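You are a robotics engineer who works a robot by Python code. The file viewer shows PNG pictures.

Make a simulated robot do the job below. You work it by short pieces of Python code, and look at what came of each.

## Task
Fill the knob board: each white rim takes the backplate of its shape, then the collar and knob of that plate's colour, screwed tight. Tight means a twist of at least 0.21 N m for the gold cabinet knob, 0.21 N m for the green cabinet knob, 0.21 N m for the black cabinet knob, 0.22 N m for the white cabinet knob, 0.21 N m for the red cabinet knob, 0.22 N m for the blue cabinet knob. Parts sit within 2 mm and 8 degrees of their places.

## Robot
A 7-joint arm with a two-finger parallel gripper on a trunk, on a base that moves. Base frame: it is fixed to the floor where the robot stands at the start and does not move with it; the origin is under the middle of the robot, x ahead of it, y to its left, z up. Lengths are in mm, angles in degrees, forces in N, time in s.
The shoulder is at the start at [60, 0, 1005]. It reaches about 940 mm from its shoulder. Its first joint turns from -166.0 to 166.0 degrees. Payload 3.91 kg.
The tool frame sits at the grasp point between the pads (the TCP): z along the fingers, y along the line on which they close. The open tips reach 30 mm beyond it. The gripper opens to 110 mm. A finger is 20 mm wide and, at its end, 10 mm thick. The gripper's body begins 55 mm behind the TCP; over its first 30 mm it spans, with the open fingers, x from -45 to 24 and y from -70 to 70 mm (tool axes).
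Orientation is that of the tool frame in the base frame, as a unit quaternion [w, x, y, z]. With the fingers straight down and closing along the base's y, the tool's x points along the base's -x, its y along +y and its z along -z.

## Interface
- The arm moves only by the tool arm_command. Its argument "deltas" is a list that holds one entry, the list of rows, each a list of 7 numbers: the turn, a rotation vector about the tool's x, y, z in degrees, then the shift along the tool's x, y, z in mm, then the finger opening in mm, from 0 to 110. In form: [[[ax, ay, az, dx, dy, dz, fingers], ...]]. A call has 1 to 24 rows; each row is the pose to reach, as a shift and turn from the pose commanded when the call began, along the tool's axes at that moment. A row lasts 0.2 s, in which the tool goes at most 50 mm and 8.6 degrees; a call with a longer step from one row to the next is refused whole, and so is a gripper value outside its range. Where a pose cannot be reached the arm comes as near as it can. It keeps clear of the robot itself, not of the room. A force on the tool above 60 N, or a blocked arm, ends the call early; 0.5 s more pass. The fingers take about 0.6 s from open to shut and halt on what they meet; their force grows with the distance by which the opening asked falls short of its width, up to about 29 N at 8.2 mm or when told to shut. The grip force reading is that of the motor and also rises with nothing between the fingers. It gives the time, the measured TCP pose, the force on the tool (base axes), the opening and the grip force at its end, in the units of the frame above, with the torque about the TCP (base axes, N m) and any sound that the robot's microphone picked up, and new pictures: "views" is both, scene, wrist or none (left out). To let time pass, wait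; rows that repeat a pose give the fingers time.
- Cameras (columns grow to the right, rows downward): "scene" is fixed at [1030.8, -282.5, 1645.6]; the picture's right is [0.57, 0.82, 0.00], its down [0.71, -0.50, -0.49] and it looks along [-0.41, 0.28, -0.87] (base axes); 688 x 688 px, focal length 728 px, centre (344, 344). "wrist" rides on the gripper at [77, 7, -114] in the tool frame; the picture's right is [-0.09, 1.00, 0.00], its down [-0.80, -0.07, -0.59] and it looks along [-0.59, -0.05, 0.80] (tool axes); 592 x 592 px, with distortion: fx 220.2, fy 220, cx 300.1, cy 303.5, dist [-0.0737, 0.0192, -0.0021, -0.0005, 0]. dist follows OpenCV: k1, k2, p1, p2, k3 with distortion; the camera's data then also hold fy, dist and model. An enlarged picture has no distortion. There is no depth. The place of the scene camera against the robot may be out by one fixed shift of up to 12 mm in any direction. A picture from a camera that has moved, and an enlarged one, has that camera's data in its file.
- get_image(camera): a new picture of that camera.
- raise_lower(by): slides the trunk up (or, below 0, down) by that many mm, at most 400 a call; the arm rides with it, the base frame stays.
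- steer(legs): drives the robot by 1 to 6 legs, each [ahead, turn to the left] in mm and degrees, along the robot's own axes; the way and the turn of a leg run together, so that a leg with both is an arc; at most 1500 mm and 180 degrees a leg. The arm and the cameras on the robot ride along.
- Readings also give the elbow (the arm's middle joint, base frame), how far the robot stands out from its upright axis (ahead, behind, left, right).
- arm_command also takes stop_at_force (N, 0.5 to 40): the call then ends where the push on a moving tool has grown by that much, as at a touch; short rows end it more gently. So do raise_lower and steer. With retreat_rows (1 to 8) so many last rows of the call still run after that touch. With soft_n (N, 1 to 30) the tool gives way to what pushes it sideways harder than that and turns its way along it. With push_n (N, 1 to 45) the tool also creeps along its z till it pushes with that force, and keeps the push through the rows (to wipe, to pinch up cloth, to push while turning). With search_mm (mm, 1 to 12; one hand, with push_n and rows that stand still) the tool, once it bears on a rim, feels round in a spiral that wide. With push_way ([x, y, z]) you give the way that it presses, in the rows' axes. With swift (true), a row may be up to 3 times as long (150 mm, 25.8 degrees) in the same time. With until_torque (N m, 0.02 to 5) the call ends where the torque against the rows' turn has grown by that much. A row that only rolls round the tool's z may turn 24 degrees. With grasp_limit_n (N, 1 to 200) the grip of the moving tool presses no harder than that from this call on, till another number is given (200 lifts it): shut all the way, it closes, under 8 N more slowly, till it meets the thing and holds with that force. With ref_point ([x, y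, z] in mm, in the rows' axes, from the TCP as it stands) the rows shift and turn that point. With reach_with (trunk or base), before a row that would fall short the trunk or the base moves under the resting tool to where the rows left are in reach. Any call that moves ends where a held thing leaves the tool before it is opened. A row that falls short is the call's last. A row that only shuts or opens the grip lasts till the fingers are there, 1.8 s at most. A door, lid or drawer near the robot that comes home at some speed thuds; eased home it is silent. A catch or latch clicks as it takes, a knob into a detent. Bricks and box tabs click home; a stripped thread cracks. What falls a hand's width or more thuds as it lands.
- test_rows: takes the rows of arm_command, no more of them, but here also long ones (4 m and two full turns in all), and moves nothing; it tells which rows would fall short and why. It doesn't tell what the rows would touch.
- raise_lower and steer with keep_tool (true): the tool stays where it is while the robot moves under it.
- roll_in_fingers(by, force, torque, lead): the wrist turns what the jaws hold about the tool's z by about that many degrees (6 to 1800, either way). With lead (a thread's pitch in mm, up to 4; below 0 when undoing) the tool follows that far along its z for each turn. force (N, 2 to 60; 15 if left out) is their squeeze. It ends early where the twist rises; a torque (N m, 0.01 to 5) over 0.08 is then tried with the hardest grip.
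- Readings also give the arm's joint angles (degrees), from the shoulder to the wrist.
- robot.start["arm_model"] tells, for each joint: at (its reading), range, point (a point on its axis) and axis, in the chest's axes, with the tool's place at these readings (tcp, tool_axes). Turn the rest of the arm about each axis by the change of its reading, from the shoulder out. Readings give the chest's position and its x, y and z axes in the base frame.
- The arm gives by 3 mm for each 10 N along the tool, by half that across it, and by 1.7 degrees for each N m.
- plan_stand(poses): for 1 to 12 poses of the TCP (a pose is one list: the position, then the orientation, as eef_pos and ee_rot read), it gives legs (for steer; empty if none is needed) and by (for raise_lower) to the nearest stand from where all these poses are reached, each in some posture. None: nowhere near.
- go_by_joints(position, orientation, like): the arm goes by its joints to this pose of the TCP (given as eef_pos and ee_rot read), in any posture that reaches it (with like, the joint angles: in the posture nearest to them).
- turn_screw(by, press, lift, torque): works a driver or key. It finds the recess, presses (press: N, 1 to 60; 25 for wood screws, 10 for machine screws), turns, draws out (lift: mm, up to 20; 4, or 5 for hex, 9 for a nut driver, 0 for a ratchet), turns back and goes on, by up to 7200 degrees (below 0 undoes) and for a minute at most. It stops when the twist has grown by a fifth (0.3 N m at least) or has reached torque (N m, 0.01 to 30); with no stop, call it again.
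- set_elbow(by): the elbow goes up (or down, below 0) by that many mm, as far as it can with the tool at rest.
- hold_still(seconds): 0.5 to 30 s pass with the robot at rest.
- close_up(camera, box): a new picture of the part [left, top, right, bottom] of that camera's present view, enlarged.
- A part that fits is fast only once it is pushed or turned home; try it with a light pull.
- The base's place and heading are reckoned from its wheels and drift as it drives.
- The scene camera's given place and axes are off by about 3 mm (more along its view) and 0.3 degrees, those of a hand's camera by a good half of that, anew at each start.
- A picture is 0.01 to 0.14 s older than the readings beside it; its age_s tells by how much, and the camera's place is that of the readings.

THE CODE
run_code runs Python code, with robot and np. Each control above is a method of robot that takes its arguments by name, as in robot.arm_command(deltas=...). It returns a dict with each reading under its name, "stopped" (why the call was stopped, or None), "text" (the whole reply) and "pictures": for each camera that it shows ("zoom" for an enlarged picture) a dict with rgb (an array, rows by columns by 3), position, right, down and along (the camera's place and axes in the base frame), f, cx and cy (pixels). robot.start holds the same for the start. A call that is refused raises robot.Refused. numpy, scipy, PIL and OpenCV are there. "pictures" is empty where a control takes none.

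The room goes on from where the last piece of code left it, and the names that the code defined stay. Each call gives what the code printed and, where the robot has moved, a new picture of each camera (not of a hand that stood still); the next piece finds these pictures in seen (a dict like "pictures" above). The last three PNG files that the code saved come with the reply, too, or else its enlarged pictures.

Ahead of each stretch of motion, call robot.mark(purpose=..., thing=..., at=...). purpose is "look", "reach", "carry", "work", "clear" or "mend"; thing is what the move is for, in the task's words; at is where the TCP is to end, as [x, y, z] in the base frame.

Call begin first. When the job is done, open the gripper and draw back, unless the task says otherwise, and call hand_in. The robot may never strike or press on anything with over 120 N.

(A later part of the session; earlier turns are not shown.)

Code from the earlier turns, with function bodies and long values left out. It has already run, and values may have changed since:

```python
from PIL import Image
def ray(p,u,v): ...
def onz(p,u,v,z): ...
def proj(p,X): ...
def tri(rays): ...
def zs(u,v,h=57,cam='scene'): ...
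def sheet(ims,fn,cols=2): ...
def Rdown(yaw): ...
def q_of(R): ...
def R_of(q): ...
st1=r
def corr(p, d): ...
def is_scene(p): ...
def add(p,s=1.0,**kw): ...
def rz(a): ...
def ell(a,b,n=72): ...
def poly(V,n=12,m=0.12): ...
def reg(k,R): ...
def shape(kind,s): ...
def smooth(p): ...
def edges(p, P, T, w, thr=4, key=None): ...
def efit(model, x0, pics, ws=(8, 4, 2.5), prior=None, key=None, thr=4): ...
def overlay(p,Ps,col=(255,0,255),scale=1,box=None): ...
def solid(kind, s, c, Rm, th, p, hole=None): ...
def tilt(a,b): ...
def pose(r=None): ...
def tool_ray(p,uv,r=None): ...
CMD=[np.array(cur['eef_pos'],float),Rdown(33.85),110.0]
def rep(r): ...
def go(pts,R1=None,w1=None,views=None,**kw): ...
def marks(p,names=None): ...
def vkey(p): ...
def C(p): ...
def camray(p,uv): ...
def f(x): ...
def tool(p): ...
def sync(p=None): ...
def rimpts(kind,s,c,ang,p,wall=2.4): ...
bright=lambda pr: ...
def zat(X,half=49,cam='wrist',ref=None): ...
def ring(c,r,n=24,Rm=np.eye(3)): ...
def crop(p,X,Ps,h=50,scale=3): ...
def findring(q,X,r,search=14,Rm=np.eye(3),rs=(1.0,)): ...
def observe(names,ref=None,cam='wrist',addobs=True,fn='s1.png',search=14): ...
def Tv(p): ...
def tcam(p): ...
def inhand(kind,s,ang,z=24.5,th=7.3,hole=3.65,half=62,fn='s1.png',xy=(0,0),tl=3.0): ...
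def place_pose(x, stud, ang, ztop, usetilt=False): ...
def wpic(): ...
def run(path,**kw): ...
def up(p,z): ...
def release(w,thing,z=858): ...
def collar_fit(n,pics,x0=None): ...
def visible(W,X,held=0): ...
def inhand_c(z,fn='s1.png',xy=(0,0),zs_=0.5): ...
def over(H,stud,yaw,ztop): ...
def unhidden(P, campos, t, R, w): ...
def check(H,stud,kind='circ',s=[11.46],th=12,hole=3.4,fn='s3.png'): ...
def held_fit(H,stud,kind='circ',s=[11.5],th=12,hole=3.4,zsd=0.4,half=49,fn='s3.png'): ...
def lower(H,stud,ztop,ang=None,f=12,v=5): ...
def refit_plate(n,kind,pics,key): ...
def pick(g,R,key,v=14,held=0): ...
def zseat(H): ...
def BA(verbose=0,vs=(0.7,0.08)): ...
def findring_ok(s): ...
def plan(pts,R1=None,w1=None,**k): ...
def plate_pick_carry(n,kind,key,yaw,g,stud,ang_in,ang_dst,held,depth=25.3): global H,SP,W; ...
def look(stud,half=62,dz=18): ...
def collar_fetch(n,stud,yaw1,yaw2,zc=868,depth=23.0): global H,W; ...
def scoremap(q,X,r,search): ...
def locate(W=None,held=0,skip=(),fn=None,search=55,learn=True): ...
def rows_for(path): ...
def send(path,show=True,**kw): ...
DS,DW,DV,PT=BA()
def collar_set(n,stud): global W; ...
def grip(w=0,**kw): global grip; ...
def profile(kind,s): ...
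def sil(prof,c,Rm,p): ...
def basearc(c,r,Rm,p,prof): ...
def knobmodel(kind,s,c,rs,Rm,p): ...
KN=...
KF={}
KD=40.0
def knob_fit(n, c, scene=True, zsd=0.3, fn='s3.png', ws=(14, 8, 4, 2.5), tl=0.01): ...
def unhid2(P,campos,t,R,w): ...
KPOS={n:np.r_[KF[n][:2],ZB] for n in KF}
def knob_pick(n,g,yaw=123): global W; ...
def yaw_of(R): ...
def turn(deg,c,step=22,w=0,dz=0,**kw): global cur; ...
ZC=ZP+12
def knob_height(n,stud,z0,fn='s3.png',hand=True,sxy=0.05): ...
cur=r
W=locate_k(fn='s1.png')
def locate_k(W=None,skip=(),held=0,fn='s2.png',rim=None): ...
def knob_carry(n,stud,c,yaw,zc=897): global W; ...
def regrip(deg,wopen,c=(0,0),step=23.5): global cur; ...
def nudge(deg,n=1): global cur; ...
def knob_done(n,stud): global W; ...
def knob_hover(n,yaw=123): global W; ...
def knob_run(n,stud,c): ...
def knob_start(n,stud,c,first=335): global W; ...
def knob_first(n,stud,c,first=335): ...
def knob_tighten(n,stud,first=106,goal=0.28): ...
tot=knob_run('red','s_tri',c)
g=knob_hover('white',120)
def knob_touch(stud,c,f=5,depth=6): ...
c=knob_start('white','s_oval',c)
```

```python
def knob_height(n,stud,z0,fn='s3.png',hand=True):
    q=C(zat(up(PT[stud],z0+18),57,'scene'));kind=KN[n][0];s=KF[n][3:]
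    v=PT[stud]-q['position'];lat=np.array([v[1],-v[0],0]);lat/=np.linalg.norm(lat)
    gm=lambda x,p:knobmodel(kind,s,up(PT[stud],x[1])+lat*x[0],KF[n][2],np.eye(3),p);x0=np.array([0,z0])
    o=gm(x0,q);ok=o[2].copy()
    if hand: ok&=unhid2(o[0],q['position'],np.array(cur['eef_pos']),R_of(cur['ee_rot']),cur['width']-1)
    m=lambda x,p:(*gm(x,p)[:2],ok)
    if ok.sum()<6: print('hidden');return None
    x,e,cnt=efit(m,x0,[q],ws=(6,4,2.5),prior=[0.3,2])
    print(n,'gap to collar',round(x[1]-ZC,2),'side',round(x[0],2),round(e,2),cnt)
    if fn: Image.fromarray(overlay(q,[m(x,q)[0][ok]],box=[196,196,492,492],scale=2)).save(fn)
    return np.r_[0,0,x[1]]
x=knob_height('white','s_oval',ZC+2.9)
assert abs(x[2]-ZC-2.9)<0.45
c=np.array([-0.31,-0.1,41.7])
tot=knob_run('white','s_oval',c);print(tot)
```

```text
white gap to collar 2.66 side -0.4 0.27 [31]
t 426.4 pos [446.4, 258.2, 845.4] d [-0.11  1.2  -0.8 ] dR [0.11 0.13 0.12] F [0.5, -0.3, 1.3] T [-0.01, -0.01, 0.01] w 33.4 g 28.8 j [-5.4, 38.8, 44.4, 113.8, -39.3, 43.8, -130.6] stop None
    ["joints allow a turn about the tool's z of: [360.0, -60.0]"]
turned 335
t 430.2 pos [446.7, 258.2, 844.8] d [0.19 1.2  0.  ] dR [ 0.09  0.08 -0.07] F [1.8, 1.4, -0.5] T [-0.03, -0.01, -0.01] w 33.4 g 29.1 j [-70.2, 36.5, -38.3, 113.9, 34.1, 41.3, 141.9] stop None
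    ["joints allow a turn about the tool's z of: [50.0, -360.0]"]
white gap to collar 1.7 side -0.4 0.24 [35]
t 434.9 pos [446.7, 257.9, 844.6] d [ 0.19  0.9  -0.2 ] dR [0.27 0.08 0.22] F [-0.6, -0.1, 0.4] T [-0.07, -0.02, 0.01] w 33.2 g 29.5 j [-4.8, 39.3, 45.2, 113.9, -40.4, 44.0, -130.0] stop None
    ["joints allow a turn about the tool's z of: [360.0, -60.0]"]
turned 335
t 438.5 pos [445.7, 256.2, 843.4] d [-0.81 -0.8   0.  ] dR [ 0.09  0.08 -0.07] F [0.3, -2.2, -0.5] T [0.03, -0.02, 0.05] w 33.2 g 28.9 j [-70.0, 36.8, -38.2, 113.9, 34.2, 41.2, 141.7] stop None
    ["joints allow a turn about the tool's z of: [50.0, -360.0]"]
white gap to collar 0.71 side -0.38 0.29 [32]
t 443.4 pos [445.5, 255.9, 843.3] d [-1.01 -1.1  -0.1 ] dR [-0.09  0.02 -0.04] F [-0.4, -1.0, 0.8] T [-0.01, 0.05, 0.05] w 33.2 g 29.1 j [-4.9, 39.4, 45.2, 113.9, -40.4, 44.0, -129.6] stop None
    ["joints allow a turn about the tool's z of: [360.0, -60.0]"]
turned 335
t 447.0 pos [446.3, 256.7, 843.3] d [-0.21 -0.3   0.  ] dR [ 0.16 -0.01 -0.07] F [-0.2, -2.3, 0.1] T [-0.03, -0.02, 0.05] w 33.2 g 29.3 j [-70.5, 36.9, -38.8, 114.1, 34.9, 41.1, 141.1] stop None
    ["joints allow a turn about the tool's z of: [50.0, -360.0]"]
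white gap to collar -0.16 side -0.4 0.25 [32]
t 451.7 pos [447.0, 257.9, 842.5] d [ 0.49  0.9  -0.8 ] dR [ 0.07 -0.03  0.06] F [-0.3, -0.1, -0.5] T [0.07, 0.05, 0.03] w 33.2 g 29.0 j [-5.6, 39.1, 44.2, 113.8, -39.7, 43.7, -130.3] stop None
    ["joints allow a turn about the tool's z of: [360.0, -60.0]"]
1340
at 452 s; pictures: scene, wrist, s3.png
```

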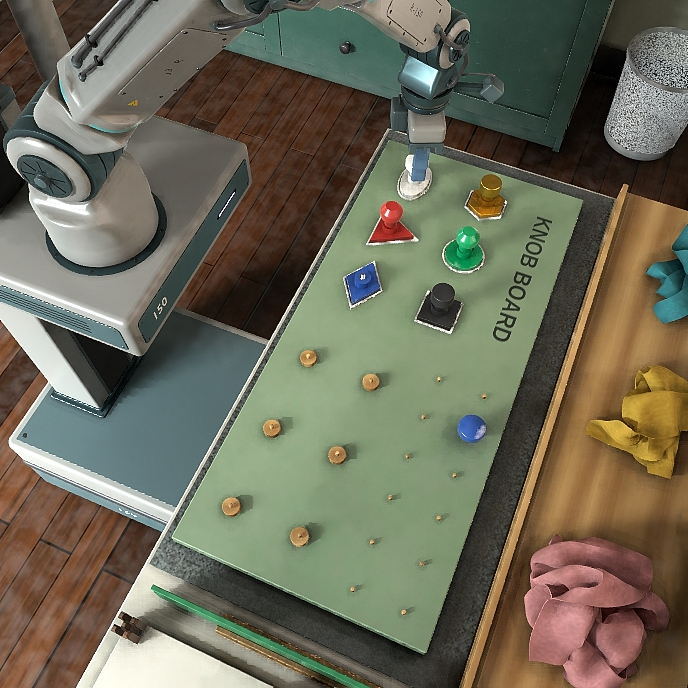

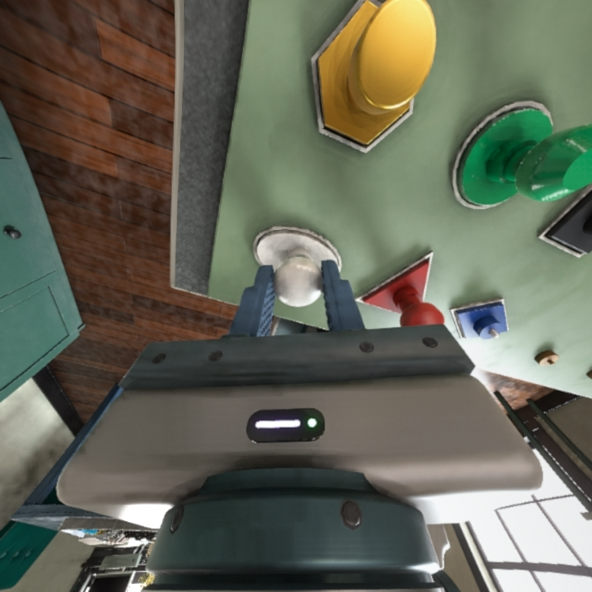

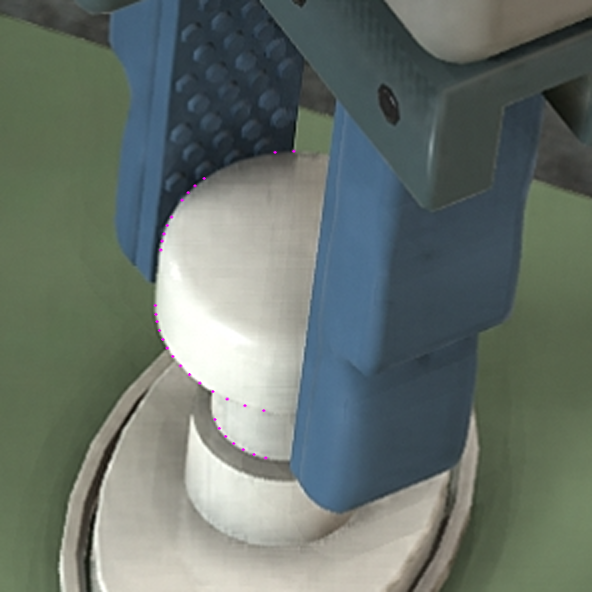

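```python
T=knob_tighten('white','s_oval',first=100,goal=0.29)
x=knob_height('white','s_oval',ZC-0.3)
```

```text
turned 100
t 454.9 pos [446.4, 256.8, 841.6] d [-0.11 -0.2   0.  ] dR [0.11 0.07 0.34] F [-0.4, -0.9, 0.3] T [0.03, 0.0, 0.12] w 33.2 g 28.8 j [-23.4, 32.3, 20.5, 114.0, -18.2, 37.0, -48.6] stop None
    ["joints allow a turn about the tool's z of: [290.0, -160.0]"]
t 455.7 + 8.0 yaw 130.05 T [-0.03, 0.04, 0.19] F [0.4, -0.5, 0.2] None []
t 456.4 + 6.8 yaw 123.54 T [-0.04, -0.01, 0.25] F [0.7, -1.0, -0.4] None []
t 457.0 + 3.2 yaw 120.57 T [0.0, 0.0, 0.31] F [0.6, -0.8, -0.3] None []
twist [0.19, 0.25, 0.31]
white gap to collar -0.52 side -0.35 0.17 [50]
at 457 s; pictures: scene, wrist, s3.png
```

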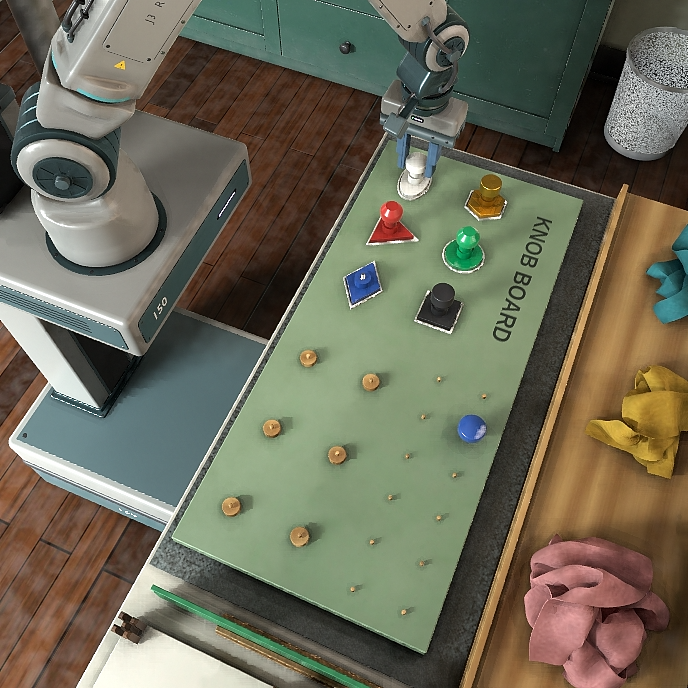

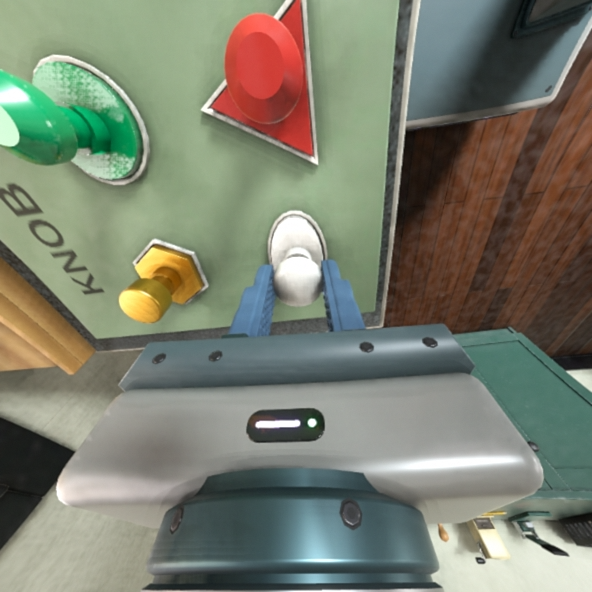

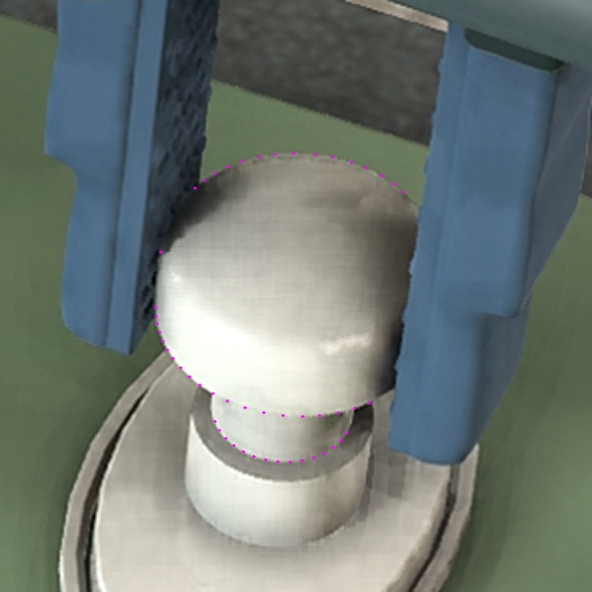

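```python
knob_done('white','s_oval')
g=up(PT['s_circ'],ZC-0.2+KD)
robot.mark(purpose='reach',thing='green cabinet knob',at=list(g))
r=go([up(CMD[0],892),up(g,892),g],Rdown(120),None,v=30,blend=14)
W=locate_k(fn='s2.png',rim='circ');print(CMD[1].inv().apply(KPOS['green']-CMD[0]))
```

```text
view [ 1.03 -0.3   1.59  0.09 -0.22  0.02] {'red': (0.6, 58), 'white': (0.6, 52), 'green': (0.6, 50), 'gold': (0.8, 64), 'R_oval': (0.7, 33)}
tool [446.65 257.05 842.67] vs cmd [-0.03 -0.05  0.67] [-0.04 -0.31 -0.26]
after release T [-0.01, 0.0, -0.03] 45.0
t 460.2 pos [599.4, 230.4, 842.4] d [-0.83 -1.51 -0.51] dR [-0.3   0.17 -0.  ] F [0.3, 0.8, -0.1] T [0.01, -0.03, 0.02] w 45.0 g 0.0 j [-10.6, 36.1, 15.0, 105.1, -13.5, 40.8, -52.9] stop None
    ["joints allow a turn about the tool's z of: [290.0, -160.0]"]
view [ 0.78 -0.77 -0.62  0.   -0.14 -0.04] {'black': (0.3, 44), 'green': (0.4, 93), 'red': (0.5, 107), 'R_circ': (0.6, 23)}
tool [599.85 231.21 843.38] vs cmd [-0.37 -0.7   0.46] [-0.19  0.11 -0.14]
[-0.5  -0.8  40.45]
at 460 s; pictures: scene, wrist, s2.png
```

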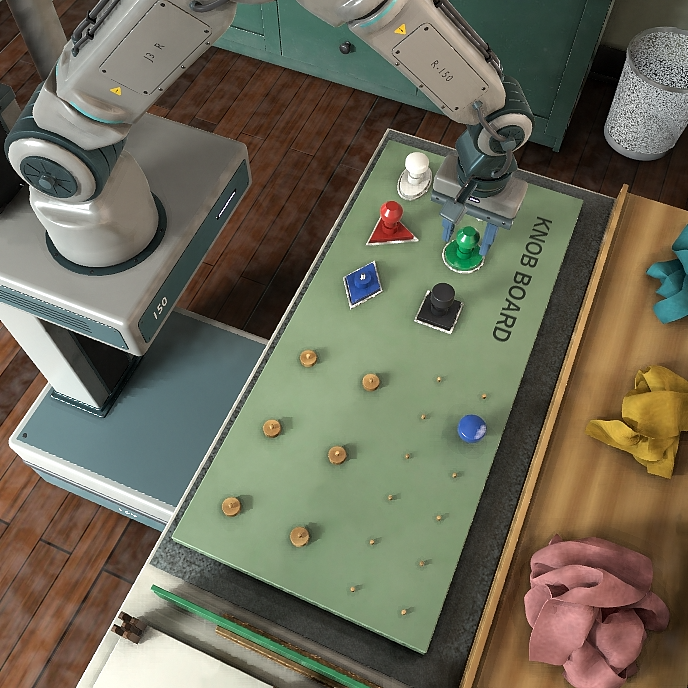

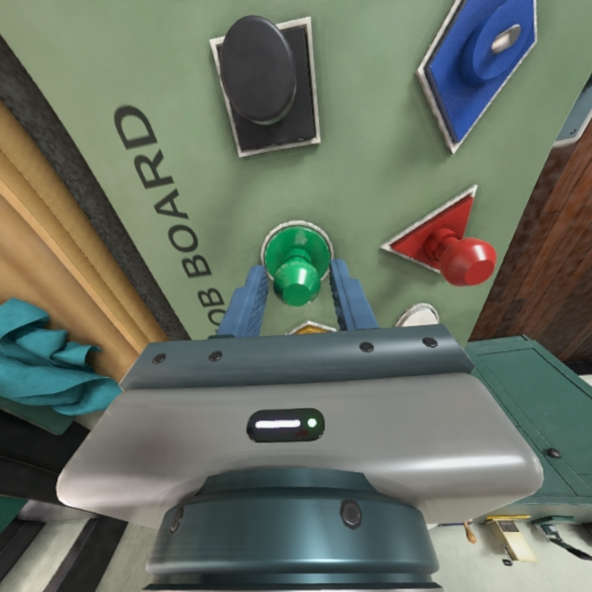

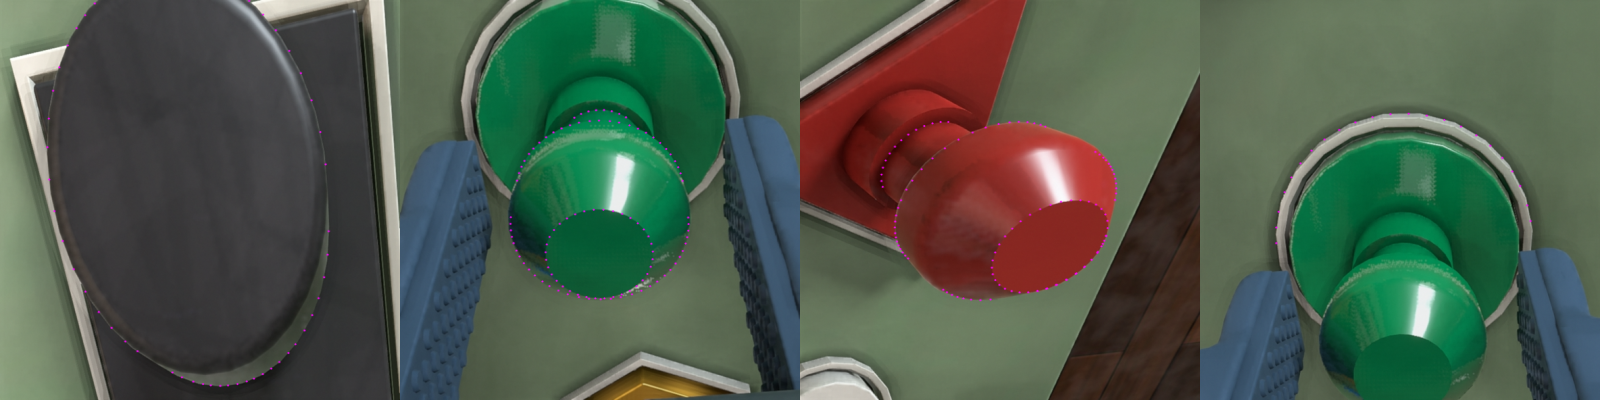

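```python
robot.mark(purpose='work',thing='green cabinet knob',at=list(g))
p=KPOS['green']-CMD[1].apply([0,0,40.45])
r=send([(p,CMD[1],45.0),(p,CMD[1],0)])
for i in range(8):
    r=nudge(2.5)
    if r['ft_torque'][2]>=0.28 or r['stopped']: break
```

```text
t 461.2 pos [599.7, 231.2, 843.5] d [-0.6  -0.84  0.13] dR [-0.11  0.06  0.14] F [-0.3, -0.6, -0.3] T [0.14, -0.17, -0.06] w 30.8 g 29.5 j [-10.7, 36.2, 15.0, 104.9, -13.5, 41.0, -52.8] stop None
    ["joints allow a turn about the tool's z of: [290.0, -160.0]"]
t 461.9 + 2.5 yaw 118.15 T [-0.09, 0.23, 0.35] F [1.8, 0.5, 0.6] None []
at 462 s; pictures: scene, wrist
```

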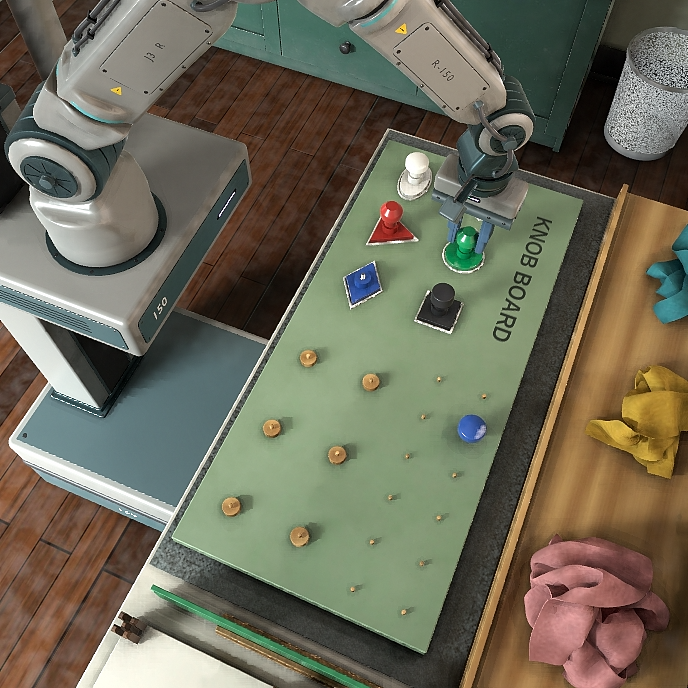

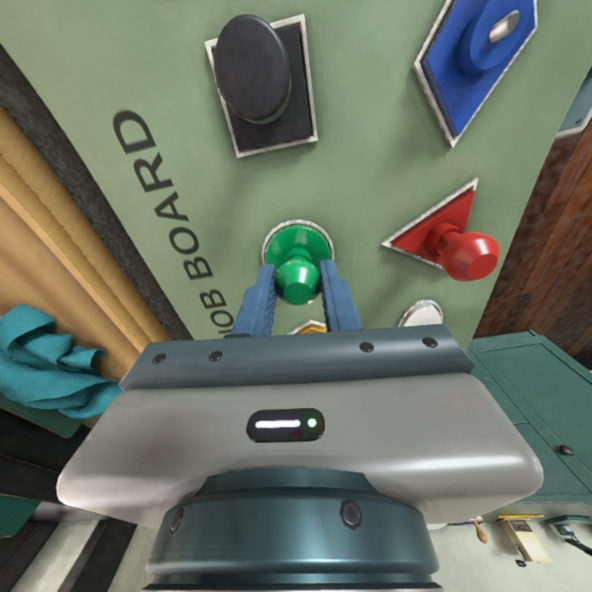

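```python
print([k for k in cur if k not in st1])
knob_done('green','s_circ')
g=knob_hover('blue',120);assert W is not None
c=knob_pick('blue',g,120)
c=knob_carry('blue','s_dia',c,213,zc=892)
```

```text
["joints allow a turn about the tool's z of"]
view [ 0.16  0.08 -0.33 -0.   -0.03  0.02] {'black': (0.3, 42), 'green': (0.4, 90), 'red': (0.4, 102), 'R_circ': (0.5, 23)}
tool [599.96 232.4  843.44] vs cmd [-0.26  0.49 -0.46] [ 0.13 -0.13 -0.13]
after release T [0.01, 0.02, -0.01] 41.7
t 465.1 pos [823.8, 64.0, 856.9] d [-1.16 -0.67 -2.21] dR [ 0.11  0.2  -0.26] F [-1.0, 0.3, 0.4] T [-0.02, -0.06, 0.04] w 46.7 g 0.0 j [17.6, 41.7, 14.1, 90.9, -12.2, 49.0, -84.6] stop None
    ["joints allow a turn about the tool's z of: [310.0, -120.0]"]
view [-0.02 -0.64 -0.27  0.11 -0.12  0.03] {'blue': (0.5, 55), 'd_3': (0.9, 29), 'd_1': (0.9, 32)}
tool [824.6   64.24 857.07] vs cmd [-0.36 -0.42 -2.05] [ 0.06  0.12 -0.35]
view [ 2.28  0.49  0.52 -0.02 -0.17 -0.02] {'blue': (0.6, 56), 'd_1': (0.7, 32)}
tool [824.9   64.24 824.06] vs cmd [-0.05 -0.43  0.94] [0.18 0.08 0.06]
knob base in tool [-0.2  -0.24 40.94]
t 467.2 pos [825.5, 63.7, 823.9] d [ 0.6  -0.54 -0.16] dR [-0.13  0.02  0.1 ] F [-0.5, 0.1, 0.5] T [-0.01, 0.05, -0.02] w 33.2 g 29.4 j [17.1, 44.8, 13.6, 91.3, -13.1, 45.5, -84.4] stop None
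    ['mean force: [0.21, 0.34, 0.15]', "joints allow a turn about the tool's z of: [310.0, -120.0]"]
knob in tool [-0.55 -0.09 41.41  0.    0.  ] 0.38 [43] base at [824.65  64.89 782.65]
t 471.1 pos [562.5, 81.3, 856.4] d [ 0.8  -0.24 -0.64] dR [-0.22 -0.07  0.35] F [0.1, -0.3, -0.6] T [0.01, 0.02, 0.02] w 33.2 g 29.1 j [19.3, 23.5, 37.6, 132.4, -28.0, 31.7, -139.1] stop None
    ["joints allow a turn about the tool's z of: [360.0, -70.0]"]
view [ 1.5   0.08 -0.29 -0.01 -0.15 -0.04] {'black': (0.3, 42), 'red': (0.3, 105), 'd_1': (0.5, 30), 'd_0': (0.9, 28), 'R_dia': (0.1, 10)}
tool [562.57  81.72 856.94] vs cmd [ 0.87  0.18 -0.1 ] [-0.09 -0.09  0.24]
knob in tool [-0.56 -0.09 41.4  -0.   -0.  ] 0.32 [45, 22] base at [562.12  81.43 815.54]
base-stud [0.93 0.11 4.41]
at 471 s; pictures: scene, wrist, s2.png, s3.png
```

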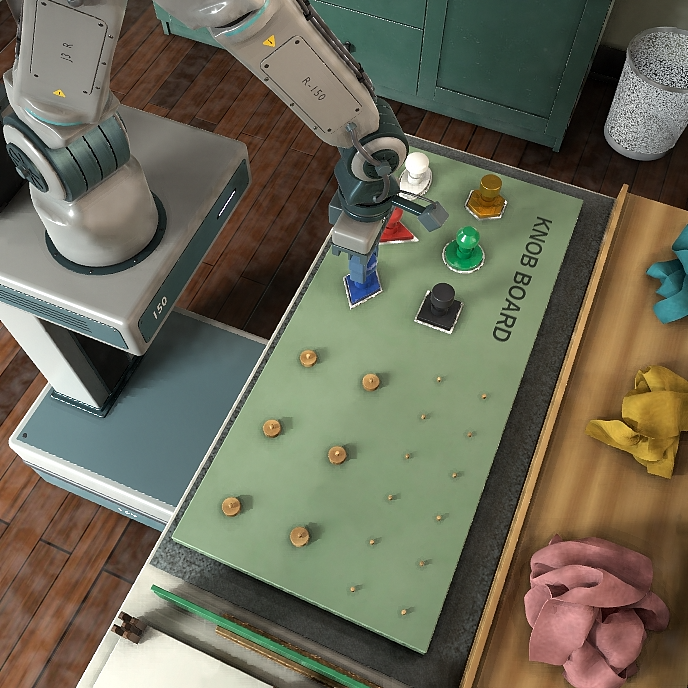

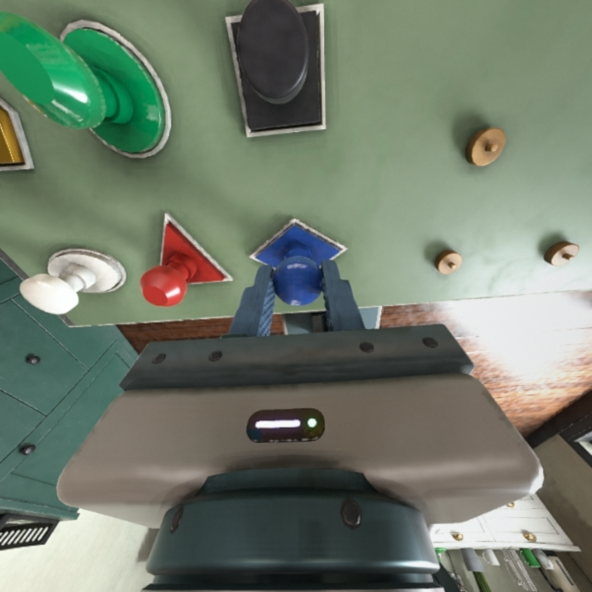

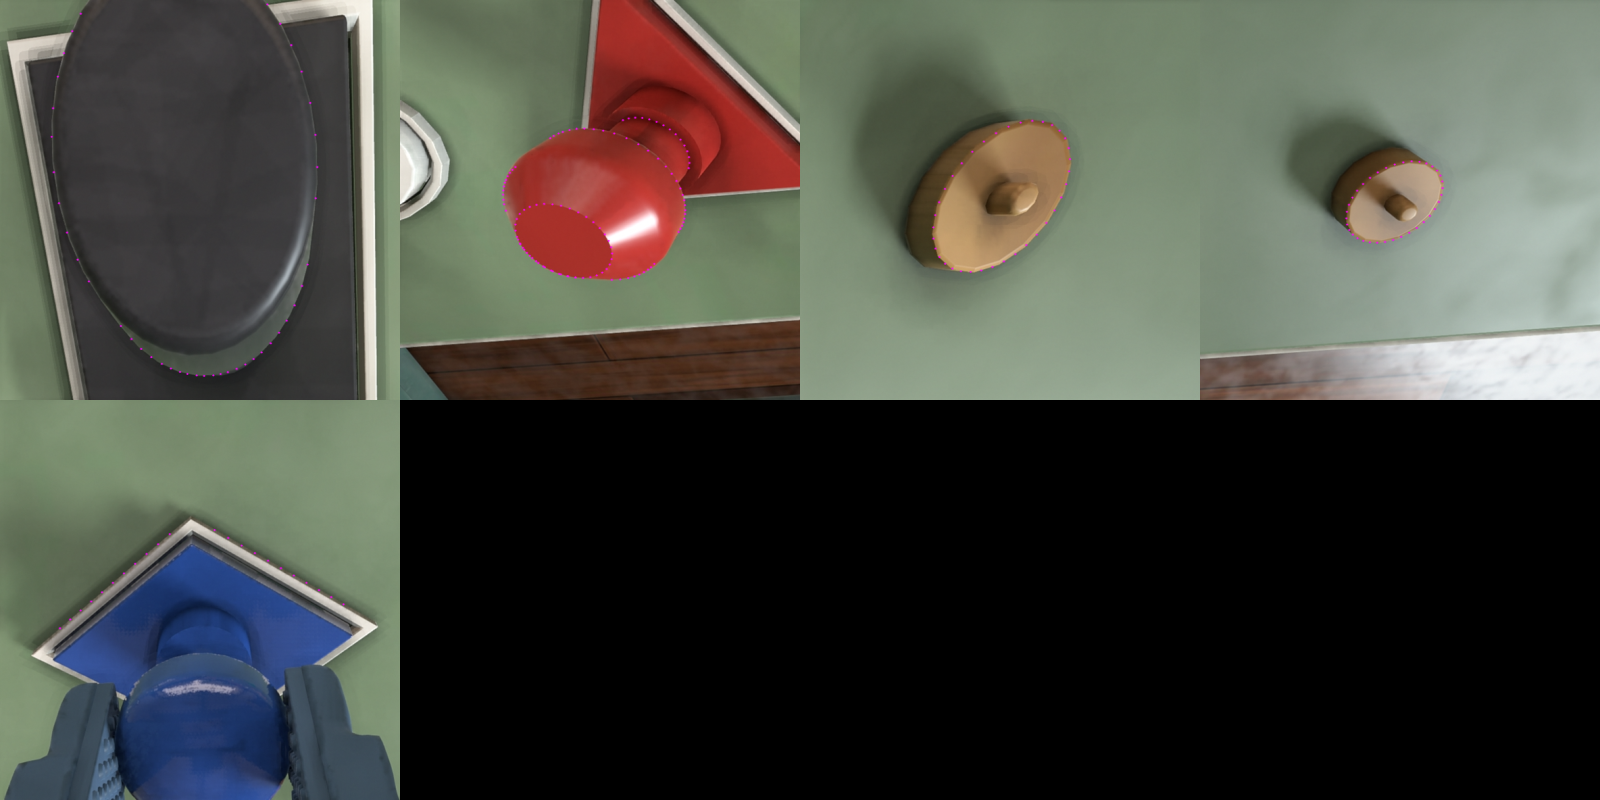

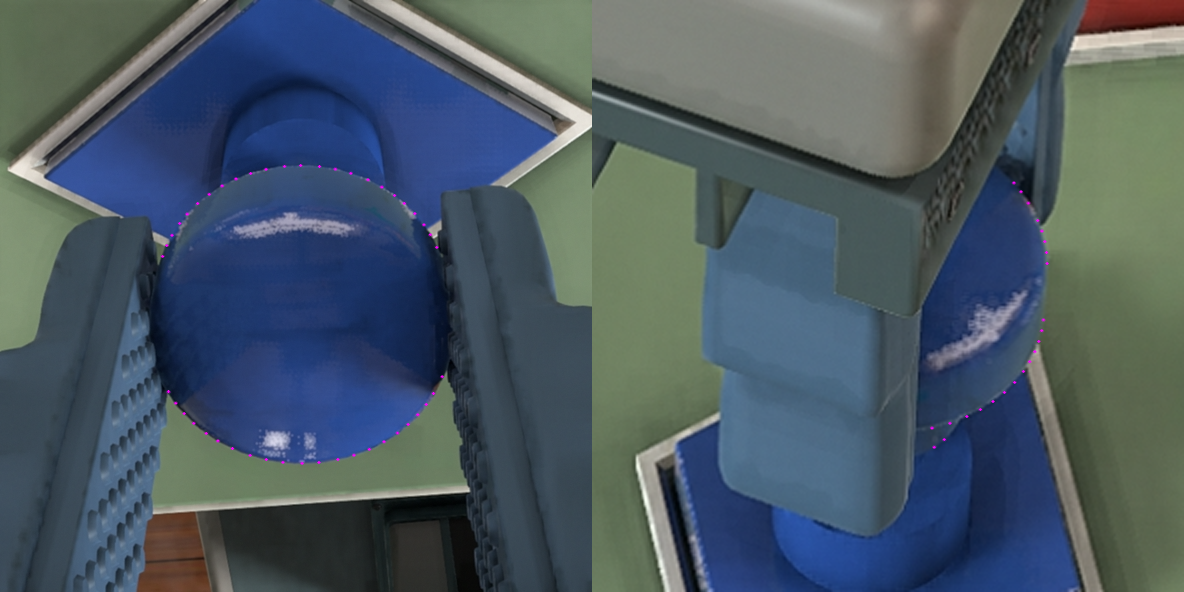

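```python
c=knob_start('blue','s_dia',c)
tot=knob_run('blue','s_dia',c);print(tot)
```

```text
t 473.3 pos [560.7, 81.0, 846.9] d [-1.01 -0.55  0.  ] dR [-0.11 -0.03  0.  ] F [-0.2, -1.2, 0.6] T [0.02, 0.02, -0.02] w 33.2 g 29.3 j [17.9, 24.6, 36.2, 132.8, -29.6, 30.3, -137.4] stop stopped in row 8: the force on the tool changed by as much as was asked; the commanded pose now lies on the row's line, as far along as the tool got
    ["joints allow a turn about the tool's z of: [360.0, -70.0]", "stopped in row 8: the force on the tool changed by as much as was asked; the commanded pose now lies on the row's line, as far along as the tool got"]
view [ 1.34 -0.84 -0.74 -0.   -0.07  0.05] {'black': (0.3, 37), 'red': (0.3, 102), 'd_1': (0.4, 29), 'd_0': (1.2, 29), 'R_dia': (0.1, 10)}
tool [561.56  81.47 847.63] vs cmd [-0.15 -0.08  0.73] [-0.06 -0.09 -0.06]
knob in tool [-0.52 -0.07 41.37 -0.   -0.  ] 0.31 [44, 21] base at [561.14  81.2  806.25]
base-stud [-0.05 -0.12 -4.88]
turned 335
t 477.2 pos [560.9, 81.8, 846.4] d [-0.52  0.15  0.  ] dR [-0.03 -0.22  0.07] F [0.4, 0.0, 2.8] T [-0.03, 0.05, 0.03] w 33.2 g 28.4 j [-53.9, 28.0, -46.3, 132.9, 38.5, 32.9, 133.2] stop None
    ["joints allow a turn about the tool's z of: [70.0, -360.0]"]
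blue gap to collar 2.24 side -0.23 0.14 [9]
Traceback (most recent call last):
  File "code90", line 2, in <module>
    c=knob_start('blue','s_dia',c)
  File "code78", line 8, in knob_start
    knob_first(n,stud,c2,first);return c2
    ~~~~~~~~~~^^^^^^^^^^^^^^^^^
  File "code78", line 12, in knob_first
    x=knob_height(n,stud,ZC+2.9);assert x is None or abs(x[2]-ZC-2.9)<0.45
                                        ^^^^^^^^^^^^^^^^^^^^^^^^^^^^^^^^^^
AssertionError
at 477 s; pictures: scene, wrist, s1.png, s3.png
```

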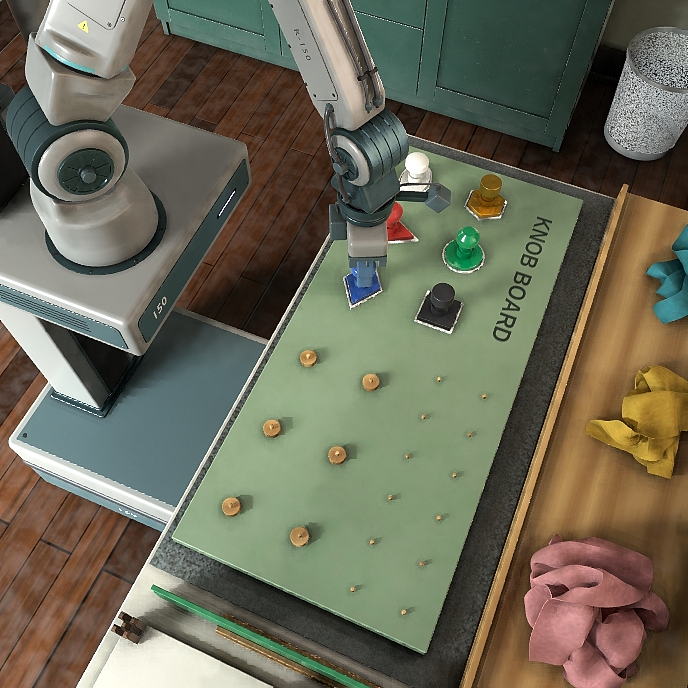

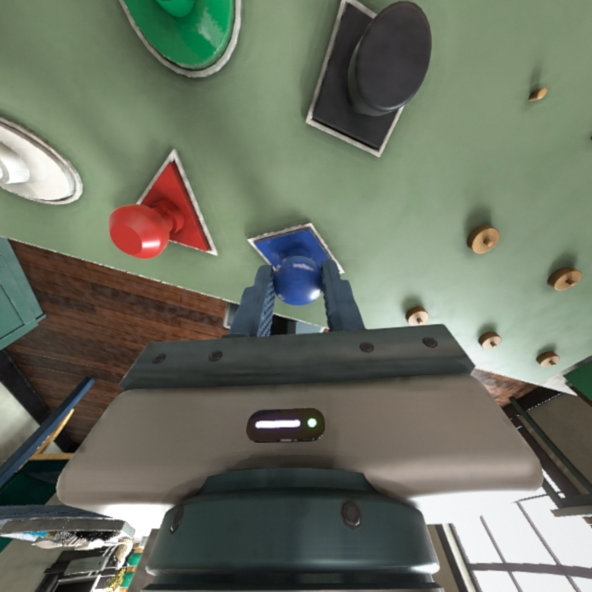

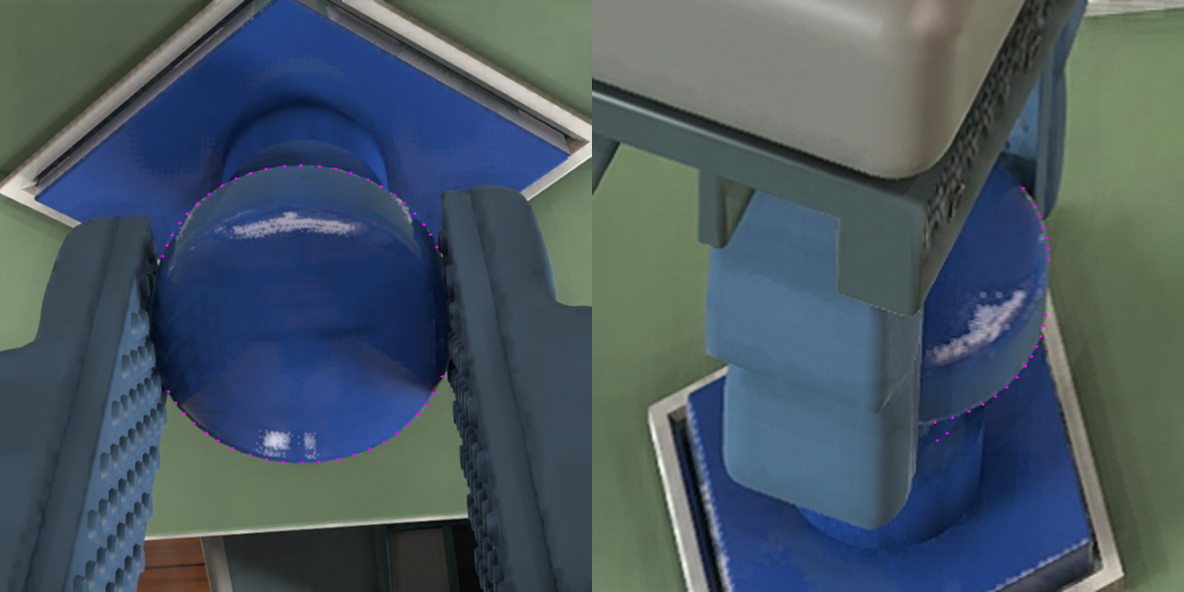

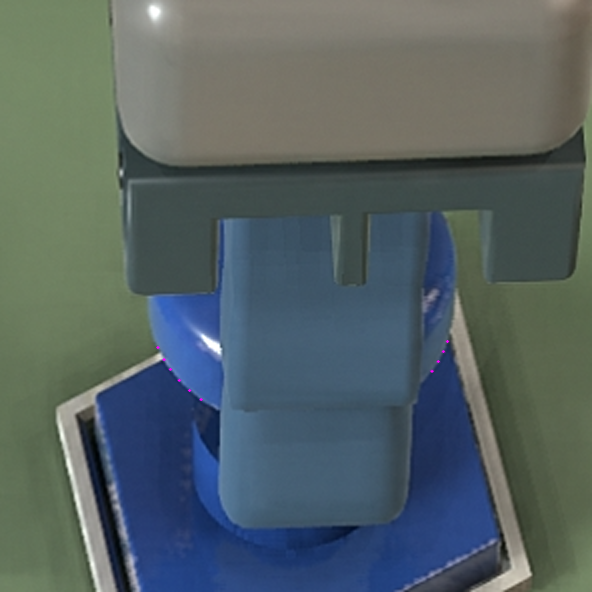

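```python
W=locate_k(held=18,fn=None,rim='dia')
c2=knob_fit('blue',np.array([-0.52,-0.07,41.37]),scene=False,zsd=0.02,ws=(6,4,2.5),fn=None);print('base-stud',CMD[0]+CMD[1].apply(c2)-PT['s_dia'])
```

```text
view [ 0.3  -0.87 -1.12  0.05 -0.   -0.21] {'black': (0.5, 37), 'red': (0.3, 102), 'd_1': (0.3, 32), 'R_dia': (0.3, 23)}
tool [561.47  81.5  846.8 ] vs cmd [ 0.05 -0.15  0.4 ] [ 0.15 -0.02  0.14]
knob in tool [-0.45 -0.14 41.37  0.    0.  ] 0.32 [44] base at [561.19  81.25 805.43]
base-stud [ 0.   -0.07 -5.71]
at 477 s; pictures: 879_zoom.png, 880_zoom.png, 882_zoom.png
```

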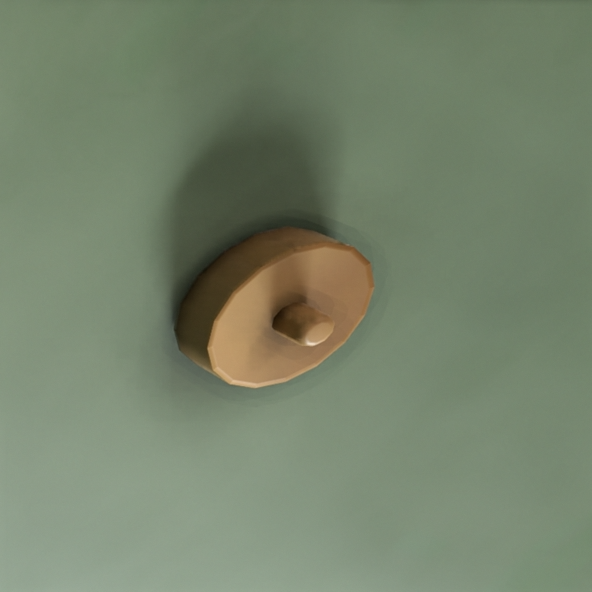

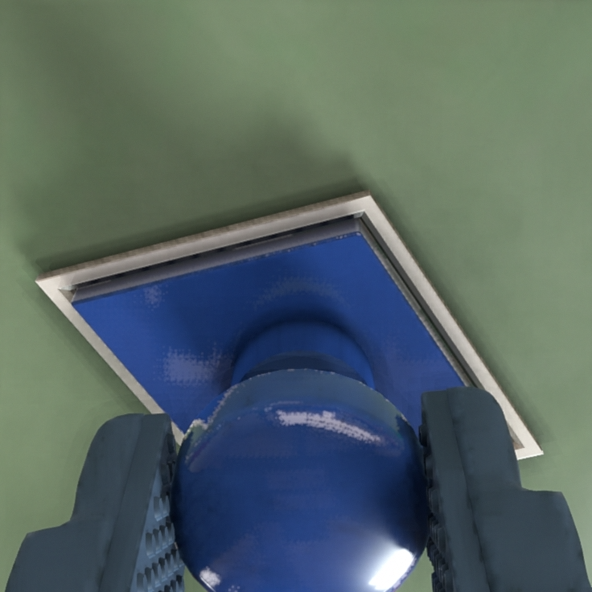

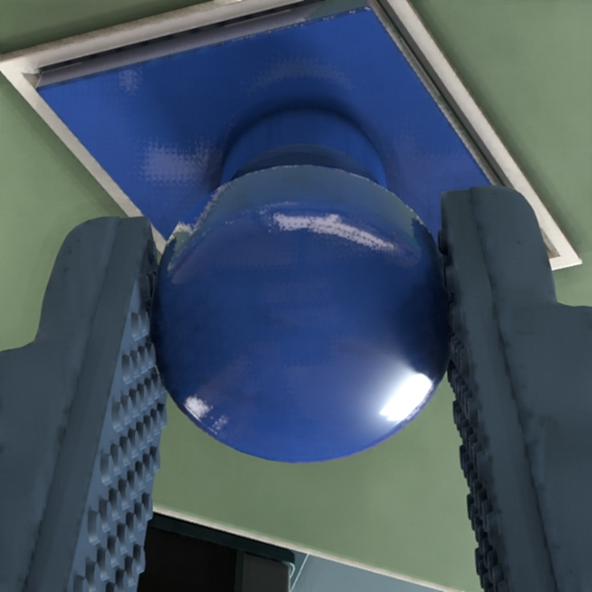

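```python
c=np.array([-0.5,-0.1,41.4]);wo=2*KF['blue'][3]+10
r=regrip(335,wo,c)
for i in range(2):
    r=turn(335,(0,0),step=23.5,dz=335/360,until_torque=0.12);assert not r['stopped']
    x=knob_height('blue','s_dia',ZC+2.3-(i+1)*0.93)
    r=regrip(335,wo)
r=turn(200,(0,0),step=23.5,dz=200/360,until_torque=0.12);assert not r['stopped']
r=turn(135,(0,0),step=9,dz=135/360,until_torque=0.12)
x=knob_height('blue','s_dia',ZC-0.4)
```

```text
t 482.0 pos [561.2, 81.5, 845.5] d [ 0.08  0.37 -1.29] dR [-0.06  0.    0.03] F [-0.1, -0.2, 1.3] T [0.03, 0.0, 0.02] w 33.2 g 28.6 j [20.2, 25.6, 38.8, 132.9, -32.4, 30.6, -135.1] stop None
    ["joints allow a turn about the tool's z of: [360.0, -70.0]"]
turned 335
t 485.6 pos [561.3, 81.4, 844.8] d [0.18 0.27 0.  ] dR [-0.03  0.01 -0.01] F [0.5, -0.7, -0.3] T [-0.02, 0.0, 0.03] w 33.2 g 29.3 j [-53.4, 28.1, -45.8, 133.0, 38.8, 32.5, 132.7] stop None
    ["joints allow a turn about the tool's z of: [70.0, -360.0]"]
blue gap to collar 1.36 side -0.23 0.08 [8]
t 490.5 pos [561.5, 81.6, 844.5] d [ 0.38  0.47 -0.3 ] dR [-0.17 -0.03  0.14] F [-0.4, -0.4, 0.4] T [-0.02, -0.02, -0.03] w 33.1 g 29.2 j [20.0, 25.8, 38.7, 132.9, -32.8, 30.5, -134.7] stop None
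    ["joints allow a turn about the tool's z of: [360.0, -70.0]"]
turned 335
t 494.2 pos [559.9, 81.1, 843.4] d [-1.22 -0.03  0.  ] dR [-0.02 -0.24 -0.01] F [0.1, -0.5, 0.4] T [0.0, -0.01, 0.02] w 33.1 g 29.2 j [-53.4, 28.4, -45.8, 133.1, 39.4, 32.3, 132.2] stop None
    ["joints allow a turn about the tool's z of: [70.0, -360.0]"]
blue gap to collar 0.37 side -0.22 0.09 [11]
t 498.7 pos [559.8, 80.9, 843.7] d [-1.32 -0.23  0.3 ] dR [-0.23  0.19  0.03] F [-0.5, -0.4, -0.6] T [-0.05, -0.01, 0.07] w 33.1 g 28.9 j [20.2, 26.1, 38.8, 132.9, -33.0, 30.6, -134.5] stop None
    ["joints allow a turn about the tool's z of: [360.0, -70.0]"]
turned 200
t 501.2 pos [559.9, 80.8, 843.1] d [-1.22 -0.33  0.  ] dR [-0.1   0.23  0.01] F [-0.8, 0.8, 0.5] T [0.01, -0.01, 0.01] w 33.1 g 29.1 j [-23.1, 21.5, -10.7, 133.0, 9.2, 26.1, 25.5] stop None
    ["joints allow a turn about the tool's z of: [200.0, -270.0]"]
turned 135
t 504.7 pos [560.2, 80.6, 842.2] d [-0.92 -0.53  0.  ] dR [-0.03  0.01  0.09] F [0.7, 0.5, 0.6] T [-0.01, 0.04, 0.03] w 33.1 g 30.0 j [-53.5, 28.6, -46.0, 133.1, 39.7, 32.4, 131.8] stop None
    ["joints allow a turn about the tool's z of: [70.0, -360.0]"]
blue gap to collar -0.54 side -0.21 0.09 [9]
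at 505 s; pictures: scene, wrist, s3.png
```

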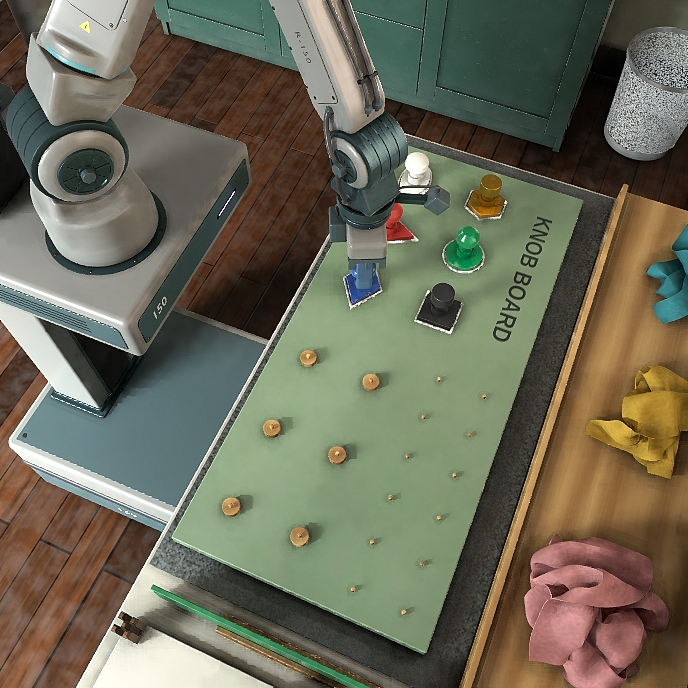

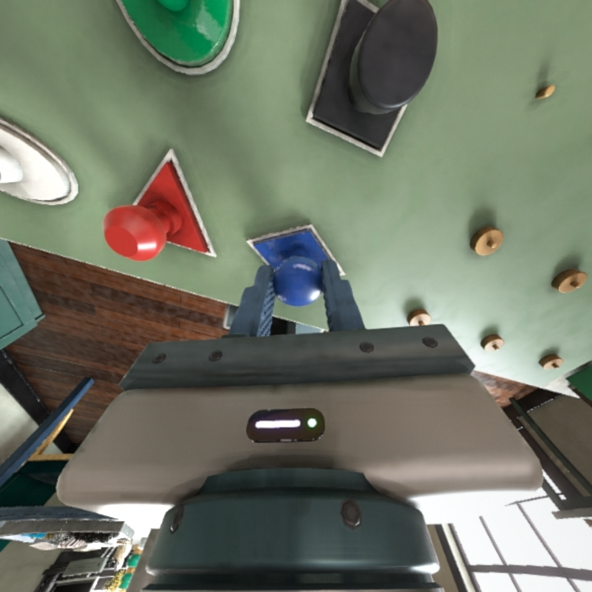

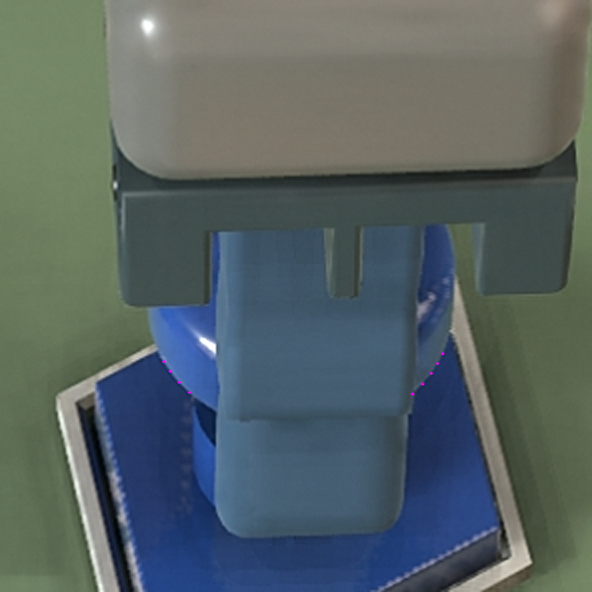

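```python
r=regrip(220,wo)
T=knob_tighten('blue','s_dia',first=100,goal=0.29)
x=knob_height('blue','s_dia',ZC-0.6)
```

```text
t 508.3 pos [560.2, 81.1, 841.9] d [-0.92 -0.03 -0.3 ] dR [ 0.01 -0.13  0.12] F [-0.8, -0.4, -0.1] T [-0.03, 0.05, -0.03] w 33.1 g 28.6 j [-4.3, 21.5, 10.6, 133.1, -9.0, 25.8, -42.2] stop None
    ["joints allow a turn about the tool's z of: [290.0, -180.0]"]
turned 100
t 511.8 pos [560.9, 82.1, 841.5] d [-0.22  0.97  0.  ] dR [-0.21 -0.   -0.04] F [2.8, -1.7, 0.3] T [0.04, 0.01, 0.13] w 33.1 g 28.9 j [-26.8, 21.9, -14.7, 132.9, 11.8, 26.2, 38.2] stop None
    ["joints allow a turn about the tool's z of: [190.0, -280.0]"]
t 512.6 + 8.0 yaw -9.52 T [0.01, -0.02, 0.21] F [3.3, -2.3, 0.0] None []
t 513.2 + 5.6 yaw -14.93 T [-0.02, -0.03, 0.26] F [3.4, -2.5, 0.3] None []
t 513.7 + 2.6 yaw -17.25 T [0.05, -0.08, 0.33] F [-0.1, -1.4, -0.1] None []
twist [0.21, 0.26, 0.33]
blue gap to collar -0.77 side -0.26 0.14 [29]
at 514 s; pictures: scene, wrist, s3.png
```

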